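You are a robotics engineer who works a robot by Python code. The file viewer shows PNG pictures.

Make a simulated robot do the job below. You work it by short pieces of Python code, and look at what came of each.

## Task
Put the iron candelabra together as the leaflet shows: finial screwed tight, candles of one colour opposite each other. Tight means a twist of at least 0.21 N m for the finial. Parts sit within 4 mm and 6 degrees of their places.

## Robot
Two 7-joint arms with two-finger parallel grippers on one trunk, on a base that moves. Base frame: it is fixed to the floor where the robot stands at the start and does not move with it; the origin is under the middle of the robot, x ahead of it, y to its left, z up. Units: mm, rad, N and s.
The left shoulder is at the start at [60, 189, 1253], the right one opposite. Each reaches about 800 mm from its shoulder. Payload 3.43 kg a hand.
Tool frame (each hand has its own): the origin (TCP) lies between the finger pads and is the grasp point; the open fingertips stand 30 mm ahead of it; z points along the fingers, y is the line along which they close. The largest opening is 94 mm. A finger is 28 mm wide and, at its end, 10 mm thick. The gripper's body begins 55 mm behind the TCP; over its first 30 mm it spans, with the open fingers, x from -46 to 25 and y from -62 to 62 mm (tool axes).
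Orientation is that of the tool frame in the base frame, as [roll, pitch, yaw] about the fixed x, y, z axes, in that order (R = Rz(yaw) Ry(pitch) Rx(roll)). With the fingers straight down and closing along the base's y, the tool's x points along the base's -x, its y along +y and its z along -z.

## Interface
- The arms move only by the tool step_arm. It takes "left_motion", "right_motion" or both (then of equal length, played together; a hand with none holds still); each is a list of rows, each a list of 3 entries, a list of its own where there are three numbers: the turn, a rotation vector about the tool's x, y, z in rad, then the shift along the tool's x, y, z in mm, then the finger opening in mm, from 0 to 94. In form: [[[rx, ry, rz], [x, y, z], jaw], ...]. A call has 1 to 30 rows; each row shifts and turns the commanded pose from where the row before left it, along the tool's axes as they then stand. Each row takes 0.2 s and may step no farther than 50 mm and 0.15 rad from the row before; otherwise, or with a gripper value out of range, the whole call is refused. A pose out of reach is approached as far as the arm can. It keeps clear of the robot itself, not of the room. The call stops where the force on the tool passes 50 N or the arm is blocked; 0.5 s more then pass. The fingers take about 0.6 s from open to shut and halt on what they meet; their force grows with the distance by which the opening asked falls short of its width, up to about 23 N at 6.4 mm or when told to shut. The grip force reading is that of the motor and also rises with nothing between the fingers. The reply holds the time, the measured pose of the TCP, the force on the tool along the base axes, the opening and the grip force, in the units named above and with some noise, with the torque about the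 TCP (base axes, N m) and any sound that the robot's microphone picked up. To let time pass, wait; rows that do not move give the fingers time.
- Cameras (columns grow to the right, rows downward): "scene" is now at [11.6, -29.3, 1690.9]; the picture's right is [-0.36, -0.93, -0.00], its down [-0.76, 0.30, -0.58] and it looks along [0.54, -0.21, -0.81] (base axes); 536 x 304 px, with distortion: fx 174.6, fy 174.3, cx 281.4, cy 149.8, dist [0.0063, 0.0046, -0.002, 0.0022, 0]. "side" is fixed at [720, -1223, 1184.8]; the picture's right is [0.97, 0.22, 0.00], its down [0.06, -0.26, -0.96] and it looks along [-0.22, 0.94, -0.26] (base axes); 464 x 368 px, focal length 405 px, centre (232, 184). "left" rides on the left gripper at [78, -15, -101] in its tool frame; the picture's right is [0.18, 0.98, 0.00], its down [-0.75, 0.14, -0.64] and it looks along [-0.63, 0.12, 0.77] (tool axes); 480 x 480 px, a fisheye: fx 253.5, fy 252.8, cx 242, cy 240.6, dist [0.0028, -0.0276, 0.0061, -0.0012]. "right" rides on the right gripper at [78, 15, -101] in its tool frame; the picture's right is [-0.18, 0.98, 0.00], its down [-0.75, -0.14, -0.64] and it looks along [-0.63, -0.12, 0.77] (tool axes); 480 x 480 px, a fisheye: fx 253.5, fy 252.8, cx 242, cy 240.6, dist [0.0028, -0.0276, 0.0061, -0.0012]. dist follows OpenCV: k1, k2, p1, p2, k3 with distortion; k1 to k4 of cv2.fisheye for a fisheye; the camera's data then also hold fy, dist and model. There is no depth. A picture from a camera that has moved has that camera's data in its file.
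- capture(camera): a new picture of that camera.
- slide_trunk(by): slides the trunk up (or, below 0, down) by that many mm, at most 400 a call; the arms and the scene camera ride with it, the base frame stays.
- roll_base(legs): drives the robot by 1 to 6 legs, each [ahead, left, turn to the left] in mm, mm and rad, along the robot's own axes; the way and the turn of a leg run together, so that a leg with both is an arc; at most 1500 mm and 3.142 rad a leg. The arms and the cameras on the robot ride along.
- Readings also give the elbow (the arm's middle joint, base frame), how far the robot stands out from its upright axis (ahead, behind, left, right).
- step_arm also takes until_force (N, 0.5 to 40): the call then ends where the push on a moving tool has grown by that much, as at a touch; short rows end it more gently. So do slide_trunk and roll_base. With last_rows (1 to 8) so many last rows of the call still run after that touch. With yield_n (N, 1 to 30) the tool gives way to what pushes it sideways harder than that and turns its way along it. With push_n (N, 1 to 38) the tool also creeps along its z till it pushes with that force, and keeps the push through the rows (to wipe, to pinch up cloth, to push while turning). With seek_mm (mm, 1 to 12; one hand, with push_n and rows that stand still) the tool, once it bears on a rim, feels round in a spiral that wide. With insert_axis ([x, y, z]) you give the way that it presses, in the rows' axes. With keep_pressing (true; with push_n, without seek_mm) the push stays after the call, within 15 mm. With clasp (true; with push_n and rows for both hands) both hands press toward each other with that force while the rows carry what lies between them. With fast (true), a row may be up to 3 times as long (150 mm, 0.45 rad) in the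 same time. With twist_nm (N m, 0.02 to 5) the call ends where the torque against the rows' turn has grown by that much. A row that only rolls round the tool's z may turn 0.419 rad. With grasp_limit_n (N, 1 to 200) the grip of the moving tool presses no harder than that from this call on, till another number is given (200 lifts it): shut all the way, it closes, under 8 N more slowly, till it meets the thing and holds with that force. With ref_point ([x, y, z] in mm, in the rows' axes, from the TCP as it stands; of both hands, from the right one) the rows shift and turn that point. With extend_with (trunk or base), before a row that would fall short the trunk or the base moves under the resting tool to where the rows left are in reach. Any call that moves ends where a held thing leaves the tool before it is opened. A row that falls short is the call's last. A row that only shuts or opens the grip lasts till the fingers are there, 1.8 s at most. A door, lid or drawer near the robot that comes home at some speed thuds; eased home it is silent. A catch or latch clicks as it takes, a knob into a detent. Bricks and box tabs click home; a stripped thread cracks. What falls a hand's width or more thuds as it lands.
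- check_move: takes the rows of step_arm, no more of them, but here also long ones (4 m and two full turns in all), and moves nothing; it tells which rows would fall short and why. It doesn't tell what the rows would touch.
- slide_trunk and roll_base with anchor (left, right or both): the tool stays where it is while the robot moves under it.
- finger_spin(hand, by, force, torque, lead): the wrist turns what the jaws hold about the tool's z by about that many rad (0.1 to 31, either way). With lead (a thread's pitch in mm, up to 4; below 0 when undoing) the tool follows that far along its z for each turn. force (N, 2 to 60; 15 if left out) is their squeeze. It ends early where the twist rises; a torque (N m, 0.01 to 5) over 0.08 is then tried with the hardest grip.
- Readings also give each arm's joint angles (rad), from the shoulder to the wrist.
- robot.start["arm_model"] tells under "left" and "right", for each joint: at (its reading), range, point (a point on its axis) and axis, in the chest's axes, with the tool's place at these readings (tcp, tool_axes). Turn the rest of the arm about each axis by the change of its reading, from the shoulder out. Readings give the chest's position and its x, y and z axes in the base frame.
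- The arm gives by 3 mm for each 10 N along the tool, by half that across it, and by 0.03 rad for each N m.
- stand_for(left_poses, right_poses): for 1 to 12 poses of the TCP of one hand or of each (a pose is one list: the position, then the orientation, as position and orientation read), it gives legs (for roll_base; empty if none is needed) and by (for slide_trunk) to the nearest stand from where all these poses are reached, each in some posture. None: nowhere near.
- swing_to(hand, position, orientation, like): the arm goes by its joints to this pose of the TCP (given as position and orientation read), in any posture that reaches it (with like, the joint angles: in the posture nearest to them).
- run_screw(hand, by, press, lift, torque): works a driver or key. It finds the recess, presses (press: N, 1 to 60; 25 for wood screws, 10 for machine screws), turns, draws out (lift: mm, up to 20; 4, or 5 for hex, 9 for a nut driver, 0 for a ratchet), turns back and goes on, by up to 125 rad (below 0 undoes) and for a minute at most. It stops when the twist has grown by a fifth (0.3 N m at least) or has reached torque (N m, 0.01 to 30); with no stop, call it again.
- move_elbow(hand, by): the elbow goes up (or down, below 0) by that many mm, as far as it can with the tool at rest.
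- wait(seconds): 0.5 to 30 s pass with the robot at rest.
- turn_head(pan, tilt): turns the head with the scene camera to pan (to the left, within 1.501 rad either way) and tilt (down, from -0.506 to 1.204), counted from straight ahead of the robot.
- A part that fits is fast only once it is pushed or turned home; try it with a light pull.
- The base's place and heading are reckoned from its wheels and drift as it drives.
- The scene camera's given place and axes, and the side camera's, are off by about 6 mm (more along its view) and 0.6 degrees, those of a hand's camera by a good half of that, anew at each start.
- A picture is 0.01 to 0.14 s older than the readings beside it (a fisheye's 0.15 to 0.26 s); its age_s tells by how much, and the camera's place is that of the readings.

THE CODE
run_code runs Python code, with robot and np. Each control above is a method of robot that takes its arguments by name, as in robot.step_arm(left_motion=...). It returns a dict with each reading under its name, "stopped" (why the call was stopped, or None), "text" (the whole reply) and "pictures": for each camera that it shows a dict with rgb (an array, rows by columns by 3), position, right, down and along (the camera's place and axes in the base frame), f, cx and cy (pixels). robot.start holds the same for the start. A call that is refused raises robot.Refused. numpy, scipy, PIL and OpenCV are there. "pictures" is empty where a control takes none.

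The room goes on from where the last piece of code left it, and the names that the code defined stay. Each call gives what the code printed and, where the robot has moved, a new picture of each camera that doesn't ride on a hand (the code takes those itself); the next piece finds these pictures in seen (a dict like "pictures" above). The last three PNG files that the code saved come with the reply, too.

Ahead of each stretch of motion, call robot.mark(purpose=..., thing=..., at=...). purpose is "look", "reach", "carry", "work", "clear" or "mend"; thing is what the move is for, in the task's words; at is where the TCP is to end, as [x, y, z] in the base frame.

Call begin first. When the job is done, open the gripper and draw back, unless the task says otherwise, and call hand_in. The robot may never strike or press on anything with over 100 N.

Request:
begin()

```text
The code runs in /workdir/runs/start0.
time: 0.0
left_position: [350.0, -2.9, 1200.1]
left_orientation: [3.139, 0.0, -3.141]
left_force: [-1.2, 0.2, -0.8]
left_torque: [-0.04, -0.01, -0.03]
left_width: 94.4
left_finger_force: 0.1
left_joint angles: [-0.581, 0.243, 0.037, 1.979, 0.0, 0.883, 0.581]
left_elbow: [154.9, 125.2, 1547.1]
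right_position: [142.9, -438.3, 1171.2]
right_orientation: [3.138, 0.001, -3.14]
right_force: [-0.2, 0.7, -0.2]
right_torque: [0.01, 0.0, 0.0]
right_width: 94.1
right_finger_force: 0.1
right_joint angles: [1.25, 0.002, 0.171, 2.272, 0.0, 0.698, -1.25]
right_elbow: [79.0, -246.6, 1560.9]
trunk travel left (down, up): [-825.0, 165.0]
robot x, y, heading: [3.5, -1.9, -0.001]
stands out: [403.0, 230.0, 278.0, 501.0]
chest position: [-0.3, -1.3, 1251.8]
chest axes: [[1.0, 0.0, -0.0004], [0.0, 1.0, 0.0011], [0.0004, -0.0011, 1.0]]
head pan, tilt: [-0.37, 0.951]
at 0 s; pictures: scene, side
```

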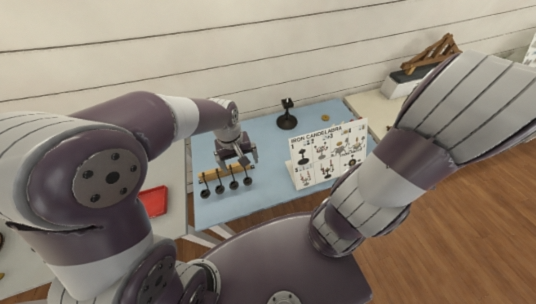

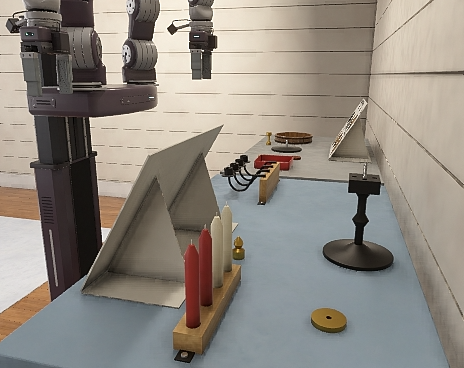

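```python
from PIL import Image
import cv2, json
def save(p,name,s=2):
    im=Image.fromarray(p['rgb'])
    im=im.resize((im.width*s,im.height*s),Image.LANCZOS); im.save(name)
print(robot.start.keys())
for k,v in robot.start.items():
    if k not in('pictures','text'): print(k,v)
P={}
for c in ['scene','side','left','right']:
    r=robot.capture(camera=c); P[c]=r['pictures'][c]
    print(c,{k:v for k,v in P[c].items() if k!='rgb'})
save(P['scene'],'a.png',3);save(P['left'],'b.png');save(P['right'],'c.png')
```

```text
dict_keys(['stopped', 'text', 'time', 'left_position', 'left_orientation', 'left_force', 'left_torque', 'left_width', 'left_finger_force', 'left_joint angles', 'left_elbow', 'right_position', 'right_orientation', 'right_force', 'right_torque', 'right_width', 'right_finger_force', 'right_joint angles', 'right_elbow', 'trunk travel left (down, up)', 'robot x, y, heading', 'stands out', 'chest position', 'chest axes', 'head pan, tilt', 'pictures', 'arm_model'])
stopped None
time 0.0
left_position [350.0, -2.9, 1200.1]
left_orientation [3.139, 0.0, -3.141]
left_force [-1.2, 0.2, -0.8]
left_torque [-0.04, -0.01, -0.03]
left_width 94.4
left_finger_force 0.1
left_joint angles [-0.581, 0.243, 0.037, 1.979, 0.0, 0.883, 0.581]
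left_elbow [154.9, 125.2, 1547.1]
right_position [142.9, -438.3, 1171.2]
right_orientation [3.138, 0.001, -3.14]
right_force [-0.2, 0.7, -0.2]
right_torque [0.01, 0.0, 0.0]
right_width 94.1
right_finger_force 0.1
right_joint angles [1.25, 0.002, 0.171, 2.272, 0.0, 0.698, -1.25]
right_elbow [79.0, -246.6, 1560.9]
trunk travel left (down, up) [-825.0, 165.0]
robot x, y, heading [3.5, -1.9, -0.001]
stands out [403.0, 230.0, 278.0, 501.0]
chest position [-0.3, -1.3, 1251.8]
chest axes [[1.0, 0.0, -0.0004], [0.0, 1.0, 0.0011], [0.0004, -0.0011, 1.0]]
head pan, tilt [-0.37, 0.951]
arm_model {'left': {'at': [-0.58154, 0.24225, 0.03648, 1.97885, 0.0, 0.88401, 0.58154], 'range': [[-2.25147, 2.25147], [-0.31416, 2.70526], [-0.45379, 1.65806], [0.03491, 2.56563], [-2.86234, 2.86234], [-2.00713, 0.95993], [-3.00197, 3.00197]], 'point': [[59.5, 190.0, -99.8], [59.4, 190.2, 0.2], [91.2, 169.4, 154.4], [155.5, 127.3, 297.6], [229.8, 78.4, 269.6], [348.7, 0.1, 153.1], [348.7, 0.1, 83.1]], 'axis': [[-0.0004, 0.0011, 1.0], [0.5493, 0.8356, -0.0006], [0.5493, 0.8356, -0.0006], [0.5493, 0.8356, -0.0006], [-0.6465, 0.4254, 0.6333], [0.5493, 0.8356, -0.0006], [-0.0005, 0.0011, 1.0]], 'slides': [False, False, False, False, False, False, False], 'tcp': [348.8, -0.1, -51.9], 'tool_axes': [[-1.0, 0.0, -0.0005], [0.0, 1.0, -0.0011], [0.0005, -0.0011, -1.0]]}, 'right': {'at': [1.25, 0.00192, 0.17069, 2.27155, -0.00017, 0.69743, -1.24983], 'range': [[-2.25147, 2.25147], [-0.31416, 2.70526], [-0.45379, 1.65806], [0.03491, 2.56563], [-2.86234, 2.86234], [-2.00713, 0.95993], [-3.00197, 3.00197]], 'point': [[59.5, -187.6, -99.4], [59.4, -187.5, 0.6], [59.5, -187.6, 159.4], [78.8, -245.8, 309.9], [104.7, -323.8, 265.9], [142.0, -436.0, 125.1], [142.0, -436.1, 55.1]], 'axis': [[0.0004, -0.0011, -1.0], [0.949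, 0.3153, 0.0001], [0.949, 0.3153, 0.0001], [0.949, 0.3153, 0.0001], [0.2029, -0.6103, -0.7658], [0.949, 0.3154, 0.0], [0.0004, -0.001, -1.0]], 'slides': [False, False, False, False, False, False, False], 'tcp': [142.1, -436.2, -79.9], 'tool_axes': [[-1.0, 0.0, -0.0004], [0.0, 1.0, -0.001], [0.0004, -0.001, -1.0]]}}
scene {'position': array([  11.6,  -29.3, 1690.9]), 'right': array([-3.620e-01, -9.322e-01, -8.000e-04]), 'down': array([-0.7593,  0.2954, -0.5799]), 'along': array([ 0.5408, -0.2093, -0.8147]), 'f': 174.6, 'cx': 281.4, 'cy': 149.8, 'fy': 174.3, 'dist': array([ 0.0063,  0.0046, -0.002 ,  0.0022,  0.    ]), 'model': 'radial', 'age_s': 0.045}
side {'position': array([  720. , -1223. ,  1184.8]), 'right': array([0.9746, 0.2241, 0.    ]), 'down': array([ 0.0593, -0.2579, -0.9644]), 'along': array([-0.2161,  0.9398, -0.2646]), 'f': 405.2, 'cx': 232.0, 'cy': 184.0, 'age_s': 0.083}
left {'position': array([ 271.8,  -18.8, 1300.7]), 'right': array([-1.840e-01,  9.829e-01,  5.000e-04]), 'down': array([0.7527, 0.1406, 0.6432]), 'along': array([ 0.632 ,  0.1187, -0.7657]), 'f': 253.5, 'cx': 242.0, 'cy': 240.6, 'fy': 252.8, 'dist': array([ 0.0028, -0.0276,  0.0061, -0.0012]), 'model': 'fisheye', 'age_s': 0.173}
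right {'position': array([  64.9, -423.4, 1271.9]), 'right': array([1.838e-01, 9.830e-01, 2.000e-04]), 'down': array([ 0.7546, -0.1413,  0.6408]), 'along': array([ 0.6299, -0.1177, -0.7678]), 'f': 253.5, 'cx': 242.0, 'cy': 240.6, 'fy': 252.8, 'dist': array([ 0.0028, -0.0276,  0.0061, -0.0012]), 'model': 'fisheye', 'age_s': 0.208}
at 0 s; pictures: a.png, b.png, c.png
```

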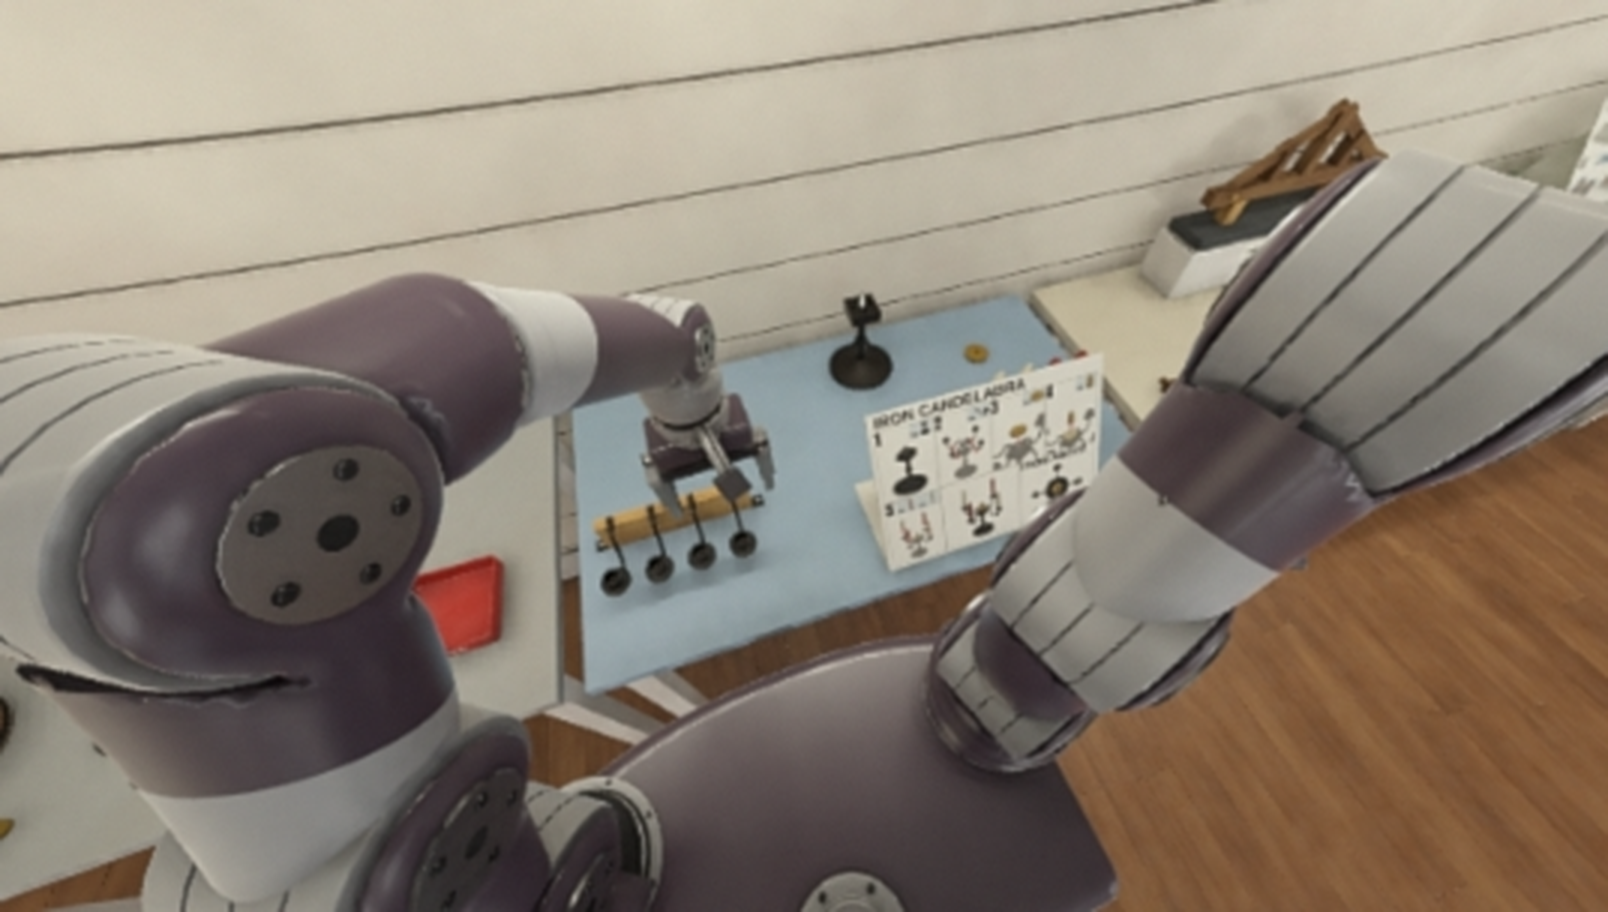

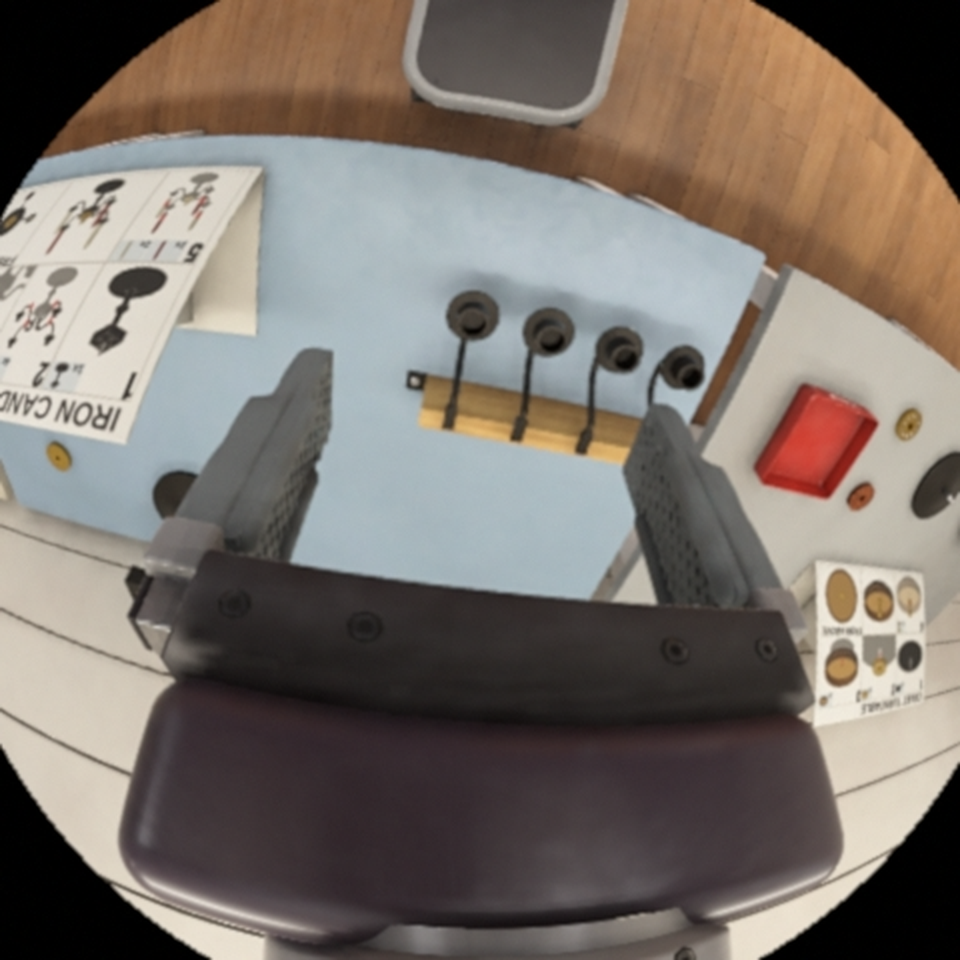

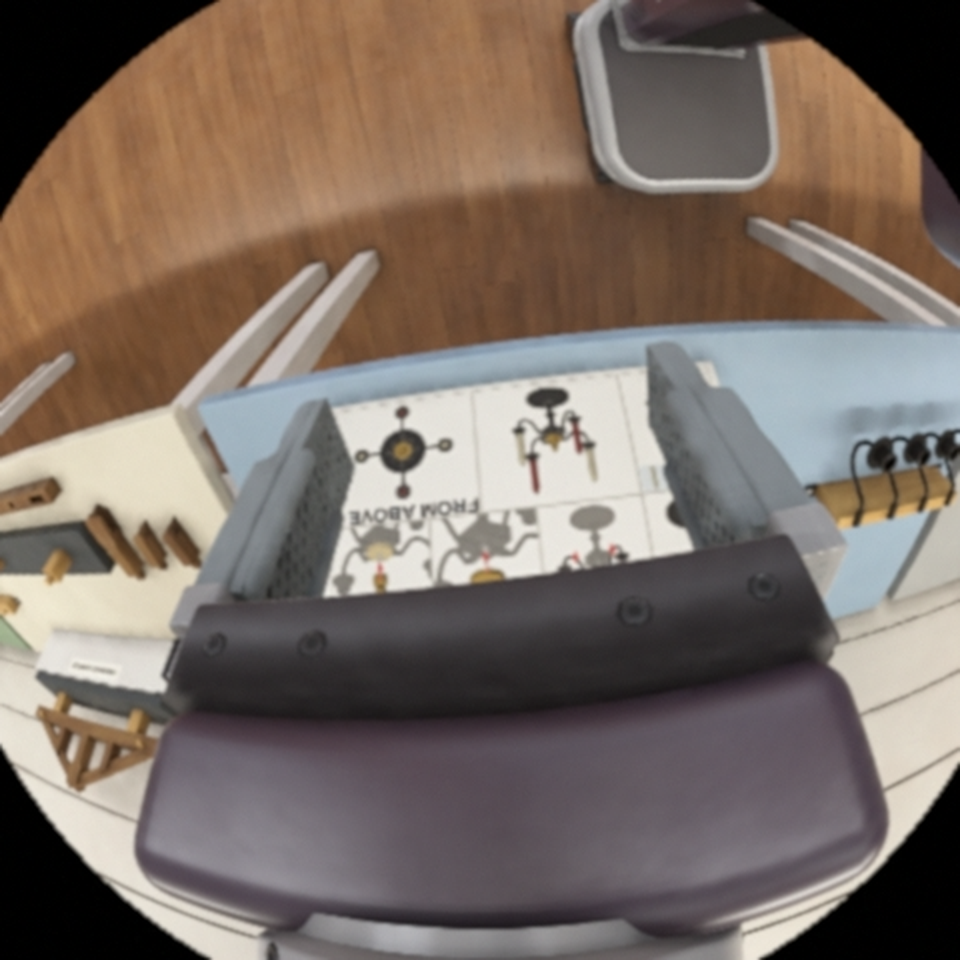

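```python
from scipy.spatial.transform import Rotation as Rot
def grab(c,n=4):
    ps=[robot.capture(camera=c)['pictures'][c] for i in range(n)]
    p=dict(ps[-1]); p['rgb']=np.mean([q['rgb'].astype(float) for q in ps],0).round().astype(np.uint8)
    for k in('position','right','down','along'): p[k]=np.mean([q[k] for q in ps],0)
    return p
def camR(p): return np.array([p['right'],p['down'],p['along']],float)
def proj(p,X):
    X=np.atleast_2d(np.array(X,float)); C=(X-p['position'])@camR(p).T
    fx=p['f'];fy=p.get('fy',fx);m=p.get('model')
    if m=='fisheye':
        r=np.hypot(C[:,0],C[:,1])+1e-9; th=np.arctan2(r,C[:,2]);k=p['dist']
        td=th*(1+k[0]*th**2+k[1]*th**4+k[2]*th**6+k[3]*th**8)
        x=td*C[:,0]/r;y=td*C[:,1]/r
    else:
        x=C[:,0]/C[:,2];y=C[:,1]/C[:,2]
        if m=='radial':
            k1,k2,p1,p2,k3=p['dist'];r2=x*x+y*y;g=1+k1*r2+k2*r2**2+k3*r2**3
            x,y=x*g+2*p1*x*y+p2*(r2+2*x*x),y*g+p1*(r2+2*y*y)+2*p2*x*y
    return np.stack([fx*x+p['cx'],fy*y+p['cy']],1)
def ray(p,uv):
    fx=p['f'];fy=p.get('fy',fx);m=p.get('model')
    x=(uv[0]-p['cx'])/fx;y=(uv[1]-p['cy'])/fy
    if m=='fisheye':
        td=np.hypot(x,y)+1e-12;k=p['dist'];th=td
        for i in range(30): th=td/(1+k[0]*th**2+k[1]*th**4+k[2]*th**6+k[3]*th**8)
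        d=np.array([np.sin(th)*x/td,np.sin(th)*y/td,np.cos(th)])
    else:
        if m=='radial':
            k1,k2,p1,p2,k3=p['dist'];x0,y0=x,y
            for i in range(20):
                r2=x*x+y*y;g=1+k1*r2+k2*r2**2+k3*r2**3
                x=(x0-2*p1*x*y-p2*(r2+2*x*x))/g;y=(y0-p1*(r2+2*y*y)-2*p2*x*y)/g
        d=np.array([x,y,1.]);d/=np.linalg.norm(d)
    return camR(p).T@d
def onz(p,uv,z):
    d=ray(p,uv);return p['position']+d*(z-p['position'][2])/d[2]
def tri(obs):
    A=np.zeros((3,3));b=np.zeros(3)
    for p,uv in obs:
        d=ray(p,uv);M=np.eye(3)-np.outer(d,d);A+=M;b+=M@p['position']
    X=np.linalg.solve(A,b)
    return X,[np.round(proj(p,X)[0]-np.array(uv),1) for p,uv in obs]
from PIL import ImageDraw
def crop(p,box,s,name=None,grid=10,gamma=1.0,pts=None):
    x0,y0,x1,y1=box
    a=p['rgb'][y0:y1,x0:x1]
    if gamma!=1: a=(255*(a/255.)**gamma).astype(np.uint8)
    im=Image.fromarray(a).resize(((x1-x0)*s,(y1-y0)*s),Image.BICUBIC)
    d=ImageDraw.Draw(im)
    if grid:
        for x in range(-(-x0//grid)*grid,x1,grid):
            X=(x-x0+.5)*s;d.line([X,0,X,8],fill=(255,0,0));d.text((X+2,8),str(x),fill=(255,0,0))
        for y in range(-(-y0//grid)*grid,y1,grid):
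            Y=(y-y0+.5)*s;d.line([0,Y,8,Y],fill=(255,0,0));d.text((10,Y-4),str(y),fill=(255,0,0))
    if pts is not None:
        for u,v in pts:
            X=(u-x0+.5)*s;Y=(v-y0+.5)*s;d.ellipse([X-1.5,Y-1.5,X+1.5,Y+1.5],fill=(0,255,0))
    if name: im.save(name)
    return im
def ortho(p,o,ex,ey,w,h,s,name=None,gamma=1.0):
    u,v=np.meshgrid(np.arange(int(w*s))/s,np.arange(int(h*s))/s)
    X=np.array(o,float)+u.reshape(-1,1)*np.array(ex,float)+v.reshape(-1,1)*np.array(ey,float)
    q=proj(p,X).astype(np.float32)
    a=cv2.remap(p['rgb'],q[:,0].reshape(u.shape),q[:,1].reshape(u.shape),cv2.INTER_CUBIC)
    if gamma!=1: a=(255*(a/255.)**gamma).astype(np.uint8)
    im=Image.fromarray(a)
    if name: im.save(name)
    return im
P0={c:grab(c,6) for c in ['scene','side','left','right']}
crop(P0['scene'],(275,90,385,195),10,'a.png')
crop(P0['side'],(150,130,420,368),5,'b.png',grid=20,gamma=.8)
Image.fromarray(P0['right']['rgb'][170:320,150:380][::-1,::-1]).resize((230*6,150*6),Image.BICUBIC).save('c.png')
```

```text
at 0 s; pictures: a.png, b.png, c.png
```

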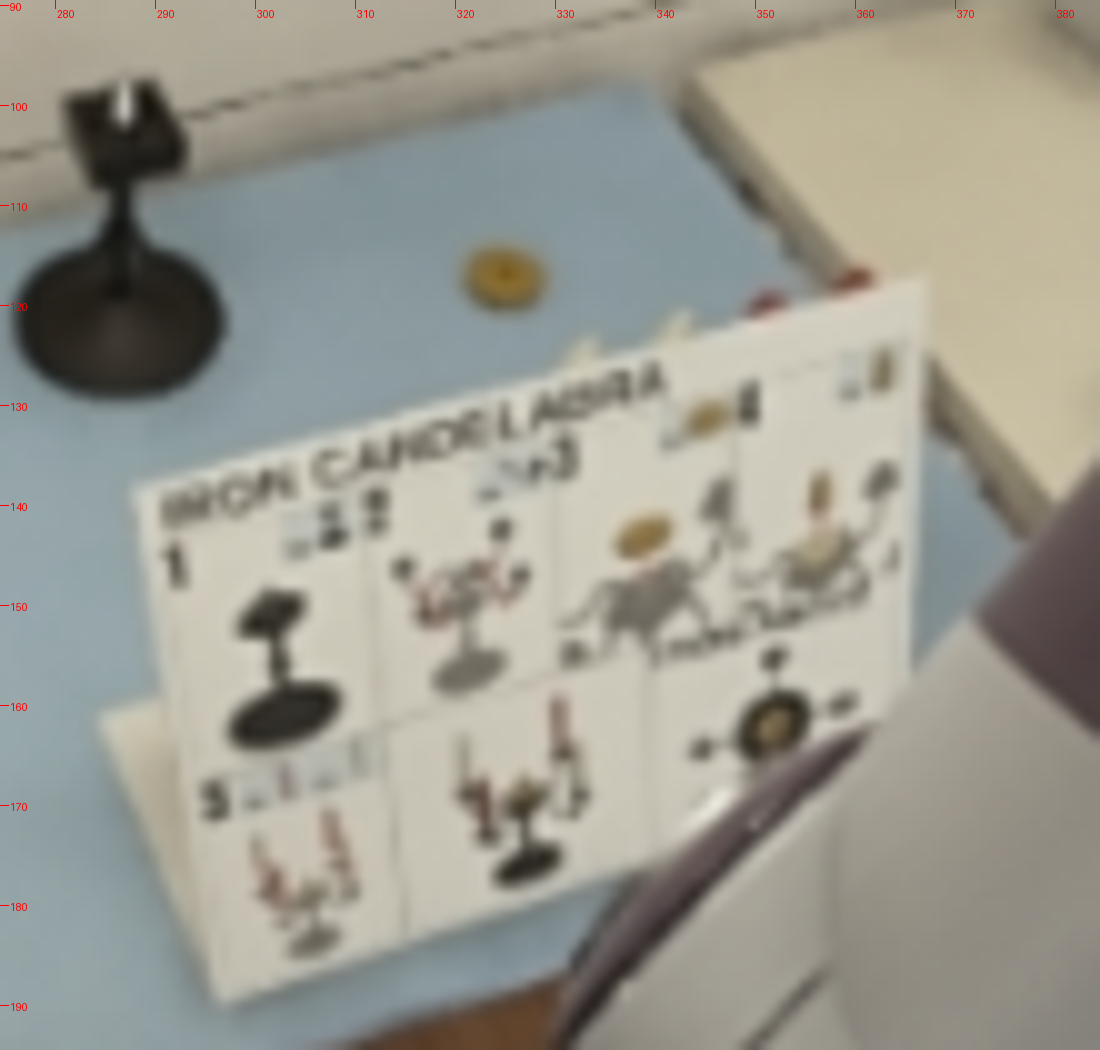

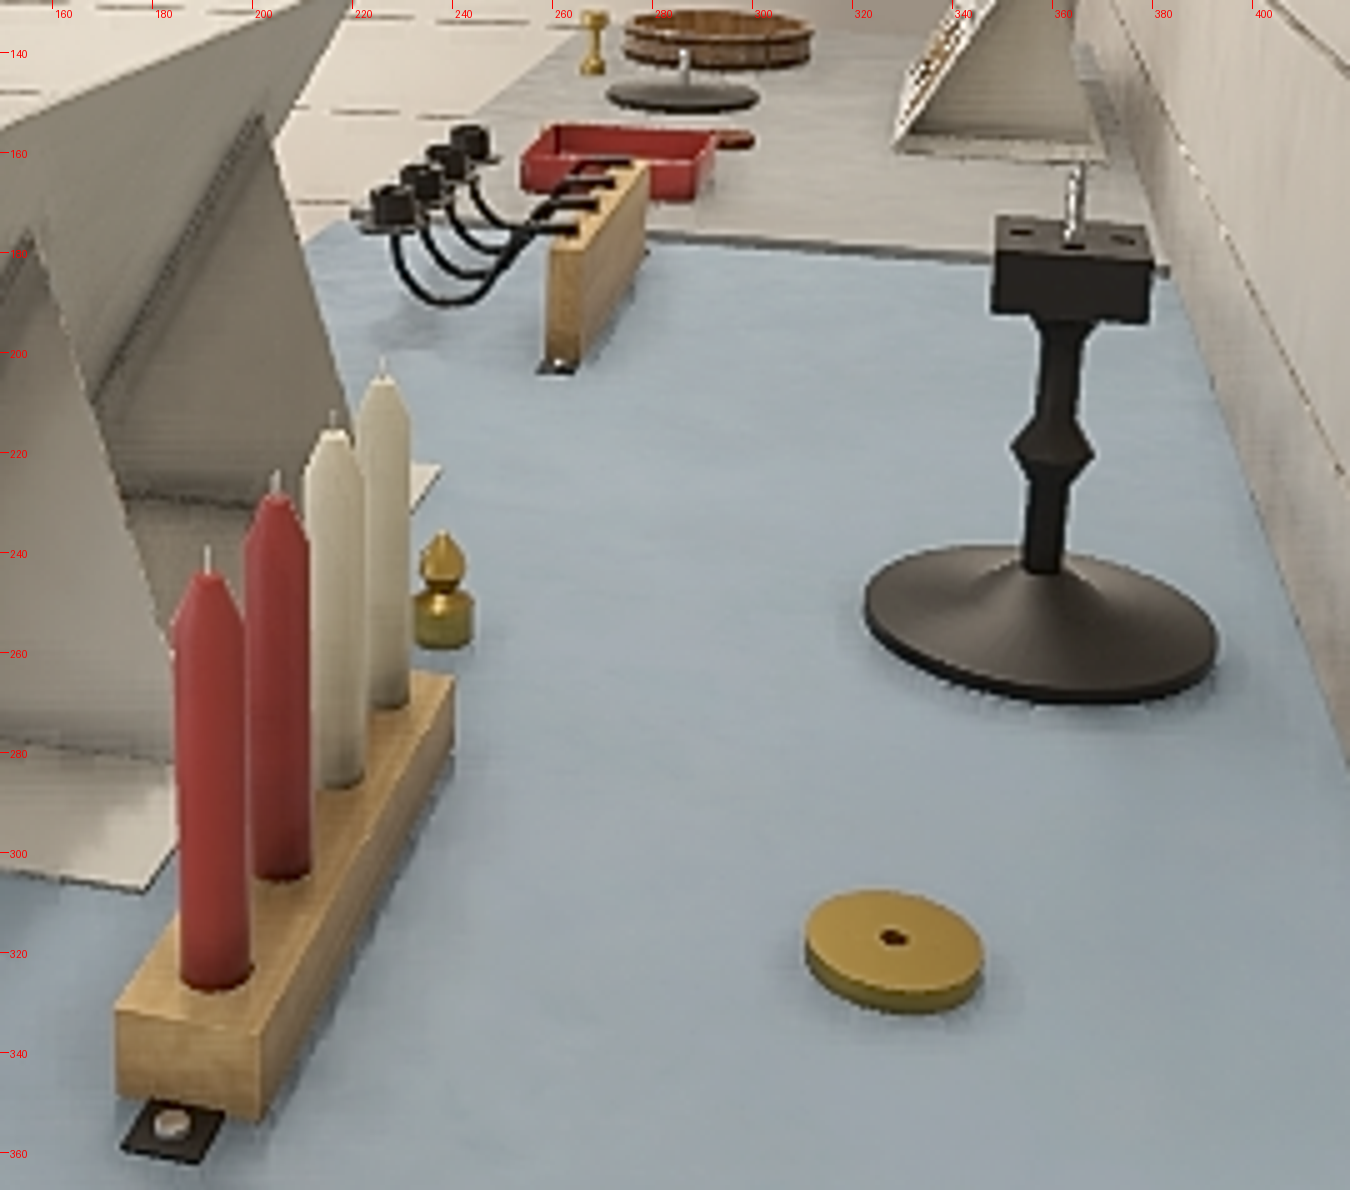

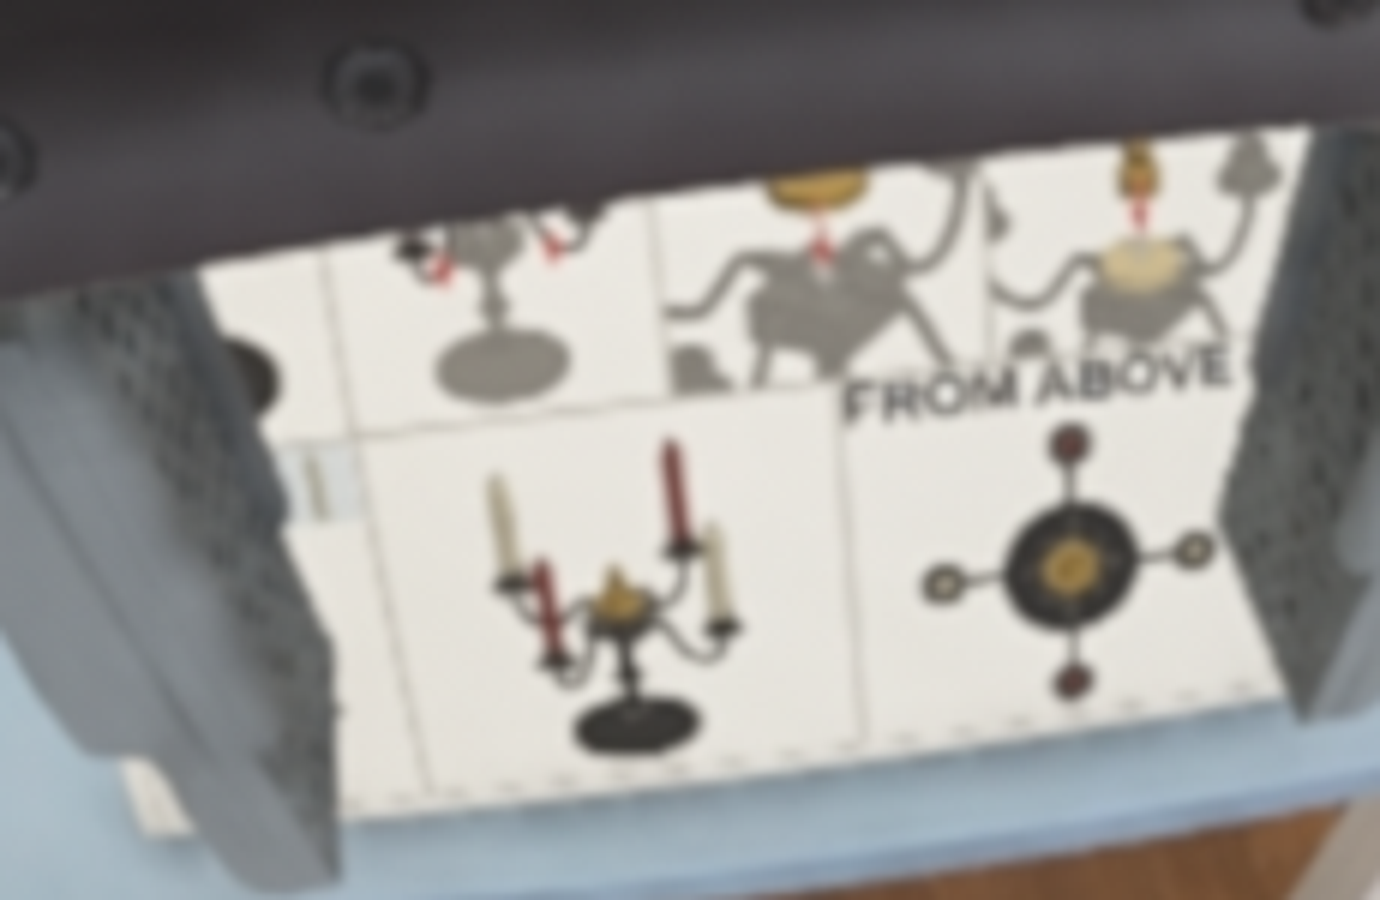

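```python
crop(P0['left'],(190,130,370,250),7,'a.png',gamma=.7)
crop(P0['side'],(210,145,290,215),14,'b.png',gamma=.6)
crop(P0['right'],(395,195,480,280),12,'c.png',gamma=.7)
```

```text
at 0 s; pictures: a.png, b.png, c.png
```

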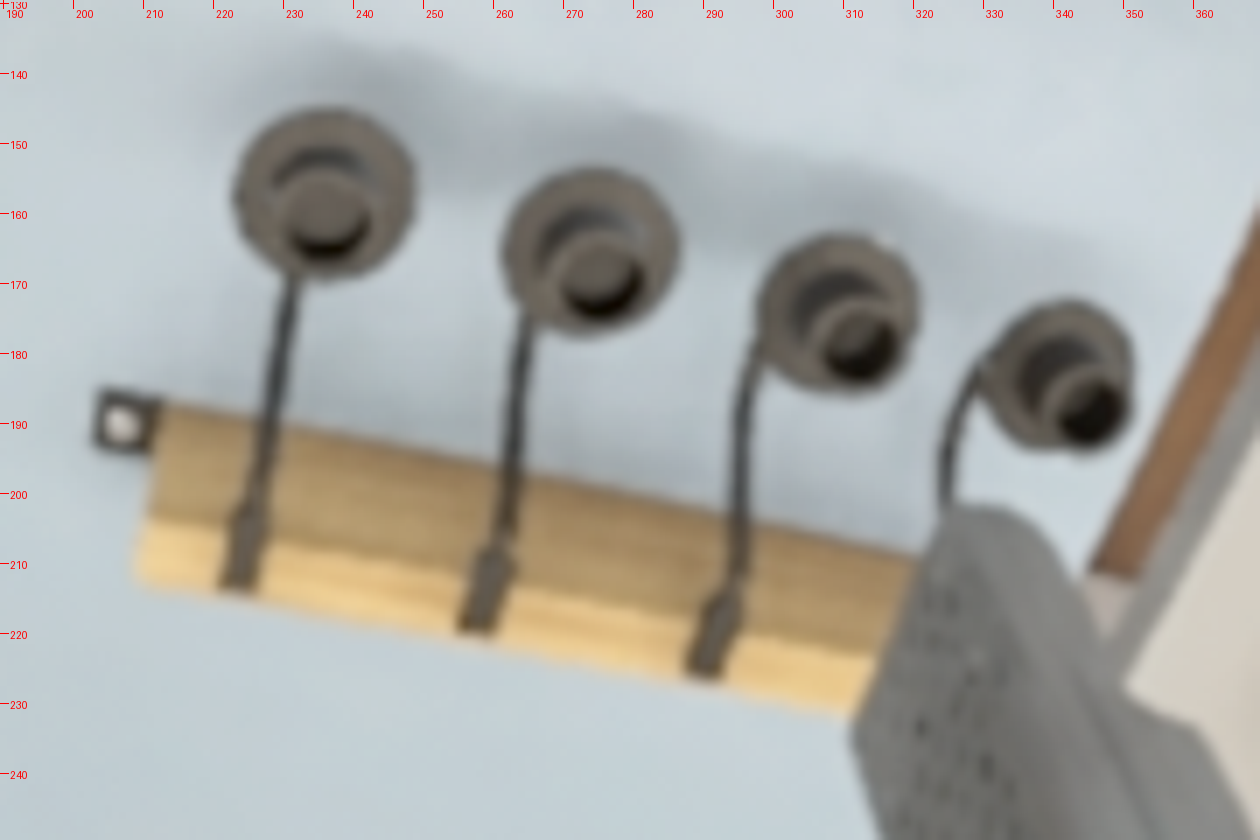

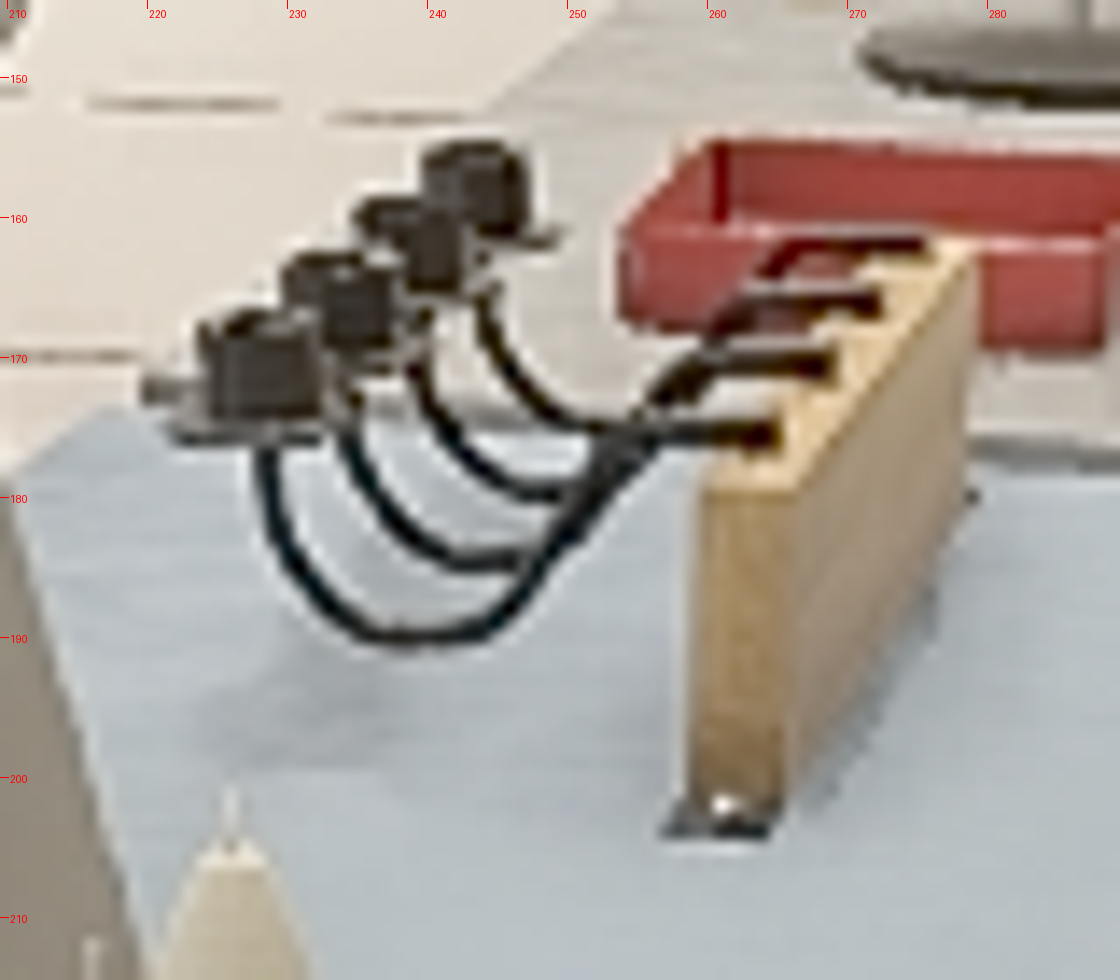

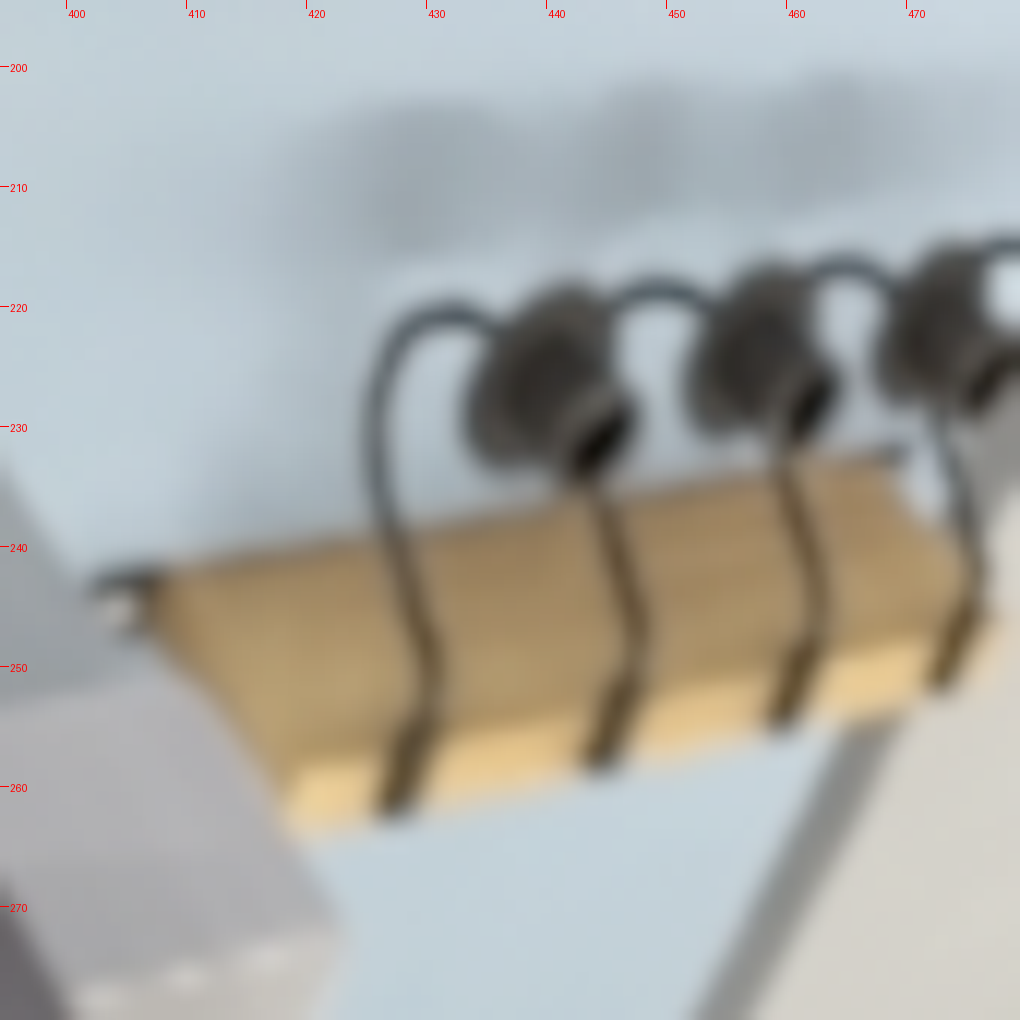

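```python
crop(P0['scene'],(185,150,270,210),14,'a.png',gamma=.7)
crop(P0['side'],(315,150,400,280),9,'b.png',gamma=.5)
Image.fromarray(P0['left']['rgb'][70:250,0:150][::-1,::-1]).resize((150*6,180*6),Image.BICUBIC).save('c.png')
```

```text
at 0 s; pictures: a.png, b.png, c.png
```

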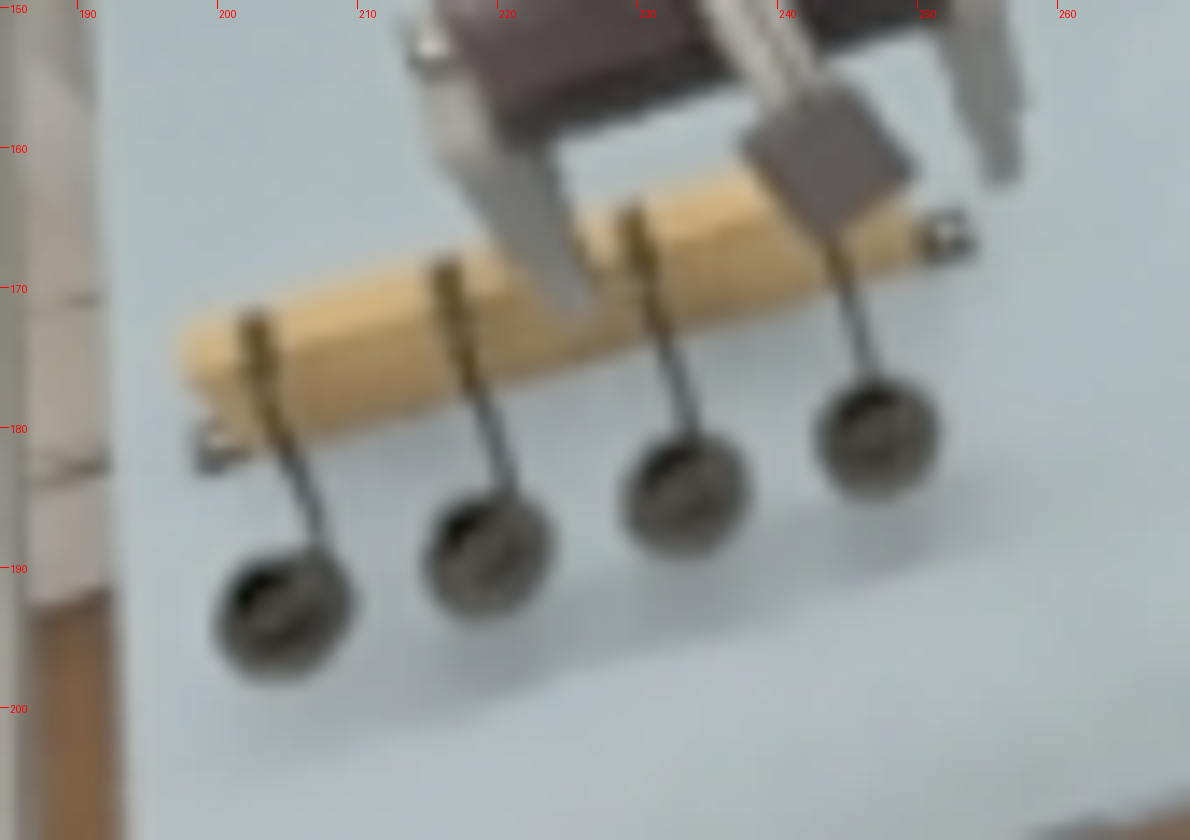

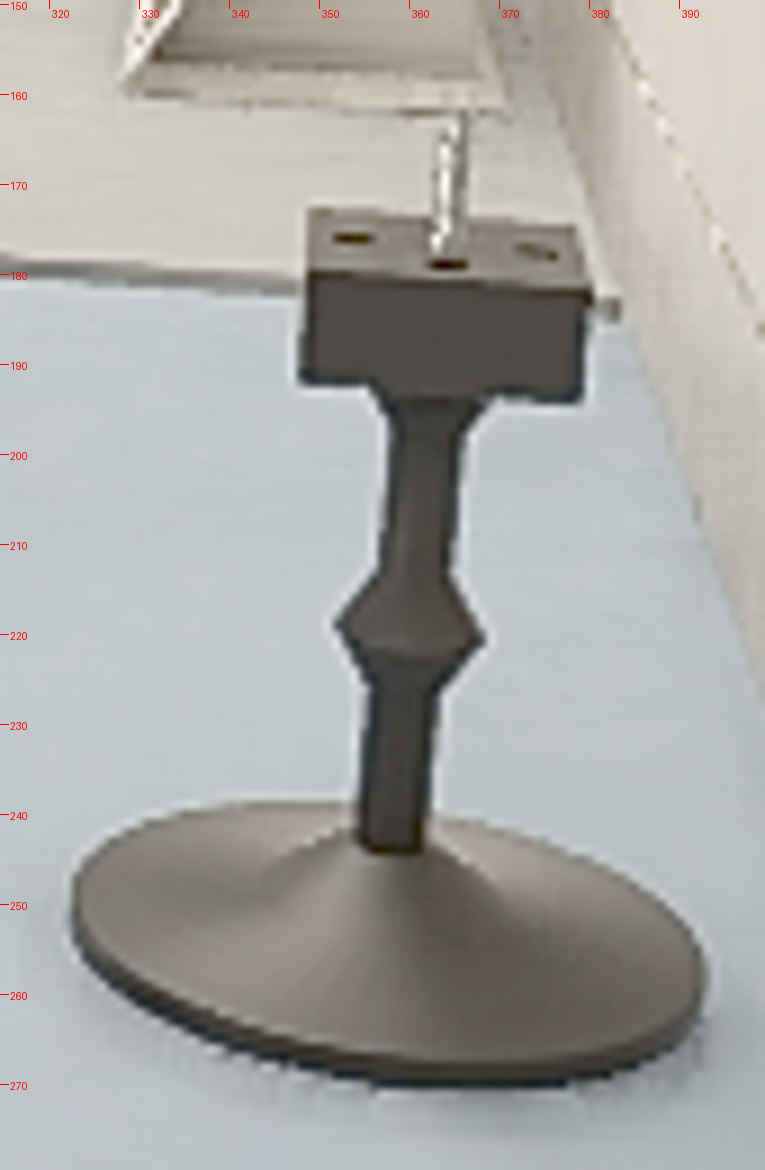

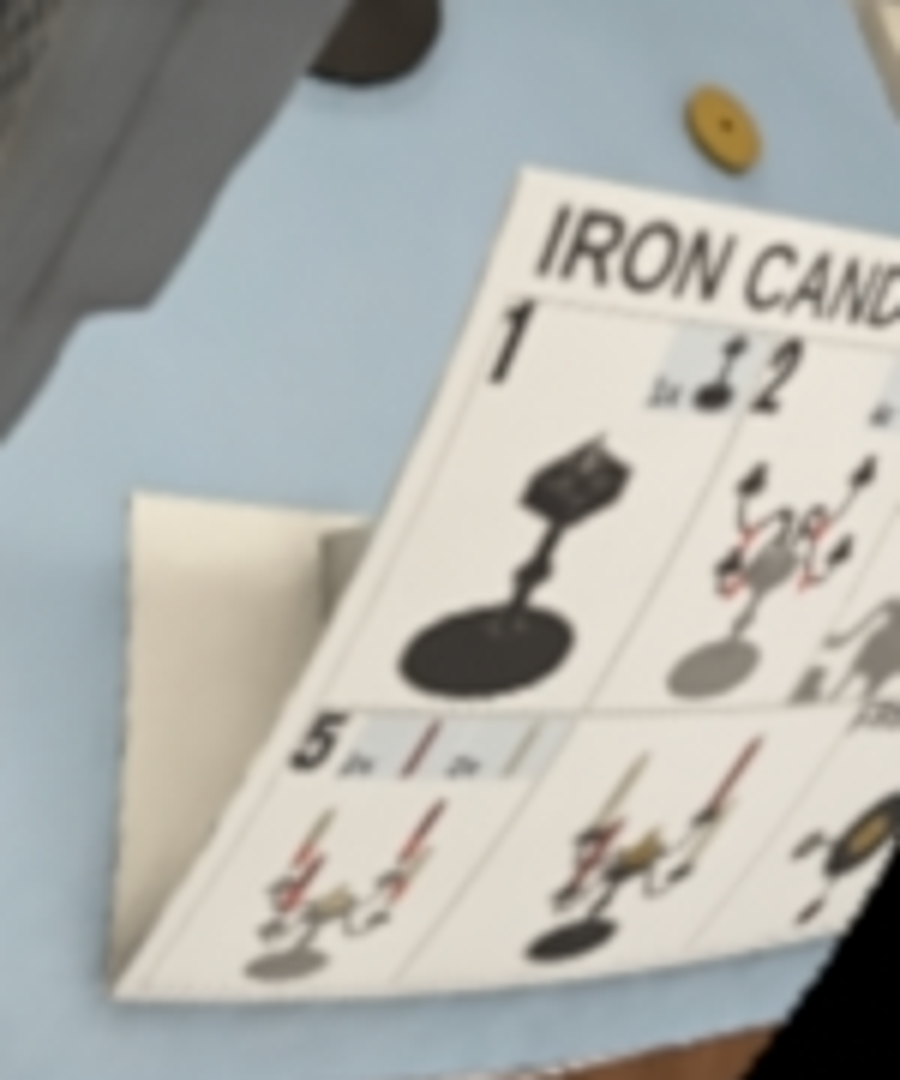

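```python
S,D,L,Rr=P0['scene'],P0['side'],P0['left'],P0['right']
obs={
'disc':[(S,(325,116.7)),(D,(328.3,317)),(L,(28.3,228.7))],
'screw':[(S,(252.2,166.0)),(D,(261.2,202)),(L,(206.8,190)),(Rr,(404.3,245))],
'cup1':[(D,(227.9,167.8)),(L,(236,160.8)),(Rr,(444.2,230.8))],
'cup2':[(D,(233.6,163.5)),(L,(275.5,169.5)),(Rr,(461.6,228))],
'cup3':[(D,(238.7,159.3)),(L,(312.3,178.7)),(Rr,(477,226))],
'cup4':[(D,(243.4,155.3)),(L,(345,187.8))],
'tab1':[(D,(265,175)),(L,(223.3,213.8)),(Rr,(427,262.5))],
'tab2':[(D,(269,170)),(L,(257.5,220)),(Rr,(444.2,258.6)),(S,(229.5,164.3))],
'tab3':[(D,(272.3,165.6)),(L,(290,226.3)),(Rr,(459.4,255.3)),(S,(216.2,168.2))],
'tab4':[(D,(275.5,161.6)),(Rr,(472.5,252)),(S,(202.5,172))],
'stud':[(S,(286.9,97.7)),(D,(365,162.3))],
'studbase':[(S,(286.9,102.2)),(D,(363.9,177.3))],
'leafTL':[(S,(287.8,137.8)),(L,(62,221.7)),(D,(223,123.5))],
'leafTR':[(S,(367,117)),(D,(148,154.5))],
'c1':[(S,(333.3,123.5)),(D,(226,205.5))],
'c2':[(S,(342.5,120.8)),(D,(216,216))],
}
for k,o in obs.items():
    X,e=tri(o);print(k,X.round(1),[list(a) for a in e])
```

```text
disc [ 747.8 -639.8  813.7] [[np.float64(-0.8), np.float64(0.6)], [np.float64(3.6), np.float64(-0.7)], [np.float64(-2.0), np.float64(-1.1)]]
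screw [546.3 -49.9 808. ] [[np.float64(-0.7), np.float64(1.0)], [np.float64(1.4), np.float64(-1.5)], [np.float64(-1.7), np.float64(-1.3)], [np.float64(-1.3), np.float64(0.3)]]
cup1 [4.296e+02 6.000e-01 8.967e+02] [[np.float64(1.3), np.float64(-1.1)], [np.float64(-0.0), np.float64(-2.2)], [np.float64(-0.6), np.float64(-0.6)]]
cup2 [432.4  70.3 896.1] [[np.float64(1.3), np.float64(-1.1)], [np.float64(0.1), np.float64(-2.3)], [np.float64(-0.6), np.float64(-0.5)]]
cup3 [434.9 140.1 897. ] [[np.float64(1.2), np.float64(-1.3)], [np.float64(0.2), np.float64(-2.1)], [np.float64(-0.8), np.float64(-0.7)]]
cup4 [437.4 208.6 895.9] [[np.float64(1.0), np.float64(-0.6)], [np.float64(-0.3), np.float64(-2.3)]]
tab1 [550.2  -4.5 882.4] [[np.float64(1.5), np.float64(-1.5)], [np.float64(-0.2), np.float64(-2.2)], [np.float64(-0.4), np.float64(-0.8)]]
tab2 [553.3  61.9 884.1] [[np.float64(1.4), np.float64(-1.7)], [np.float64(-1.9), np.float64(-1.7)], [np.float64(-0.9), np.float64(0.2)], [np.float64(-0.6), np.float64(1.1)]]
tab3 [555.3 131.5 884.2] [[np.float64(1.5), np.float64(-1.8)], [np.float64(-1.8), np.float64(-1.8)], [np.float64(-0.7), np.float64(0.0)], [np.float64(-0.5), np.float64(1.0)]]
tab4 [557.  198.3 883.5] [[np.float64(1.1), np.float64(-1.5)], [np.float64(-0.9), np.float64(-0.1)], [np.float64(0.2), np.float64(1.1)]]
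stud [ 805.7 -373.8 1011.6] [[np.float64(0.2), np.float64(0.6)], [np.float64(1.4), np.float64(-1.3)]]
studbase [ 805.4 -374.3  979.3] [[np.float64(0.2), np.float64(0.4)], [np.float64(1.0), np.float64(-0.9)]]
leafTL [ 476.5 -238.6 1064.4] [[np.float64(-0.5), np.float64(0.8)], [np.float64(-3.4), np.float64(-1.9)], [np.float64(2.3), np.float64(-0.6)]]
leafTR [ 460.5 -665.  1065.6] [[np.float64(-0.2), np.float64(-0.1)], [np.float64(-0.7), np.float64(0.2)]]
c1 [ 559.2 -561.8  959.7] [[np.float64(0.3), np.float64(0.3)], [np.float64(1.2), np.float64(-0.5)]]
c2 [ 557.4 -621.6  960.9] [[np.float64(0.3), np.float64(0.3)], [np.float64(1.4), np.float64(-0.6)]]
at 0 s; pictures: none, as the robot has not moved
```

```python
zt=805
for uv in [(417,281),(400,228),(384,184),(449,366),(213,174),(2,340)]: print(uv,onz(D,uv,zt).round())
for uv in [(338,97.5),(275,112),(191,137),(195,231),(300,195)]: print(uv,onz(S,uv,zt).round())
print('finial',onz(D,(238.2,256),zt).round())
print('base',onz(D,(358,255),zt+4).round(),onz(D,(322.5,250),zt+4).round(),onz(D,(393,258),zt+4).round())
for uv in [(349,172.7),(378.6,174.7),(380.3,182),(348.6,179.6),(353.8,176),(374,177.5),(364.2,178.8)]: print('hub',uv,onz(D,uv,977).round(1))
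ortho(S,(1050,400,zt),(0,-1,0),(-1,0,0),1300,800,1,'a.png')
ortho(D,(1050,400,zt),(0,-1,0),(-1,0,0),1300,800,1,'b.png')
save(D,'c.png',3)
```

```text
(417, 281) [ 906. -471.  805.]
(400, 228) [ 920. -190.  805.]
(384, 184) [935. 247. 805.]
(449, 366) [ 901. -709.  805.]
(213, 174) [305. 253. 805.]
(2, 340) [ 274. -797.  805.]
(338, 97.5) [ 910. -855.  805.]
(275, 112) [ 935. -337.  805.]
(191, 137) [911. 260. 805.]
(195, 231) [310. 290. 805.]
(300, 195) [ 292. -242.  805.]
finial [ 554. -441.  805.]
base [ 804. -387.  809.] [ 730. -378.  809.] [ 875. -386.  809.]
hub (349, 172.7) [ 775.6 -338.6  977. ]
hub (378.6, 174.7) [ 835.8 -343.   977. ]
hub (380.3, 182) [ 832.2 -404.8  977. ]
hub (348.6, 179.6) [ 772.1 -399.5  977. ]
hub (353.8, 176) [ 784.  -366.4  977. ]
hub (374, 177.5) [ 823.8 -370.2  977. ]
hub (364.2, 178.8) [ 803.3 -385.8  977. ]
at 0 s; pictures: a.png, b.png, c.png
```

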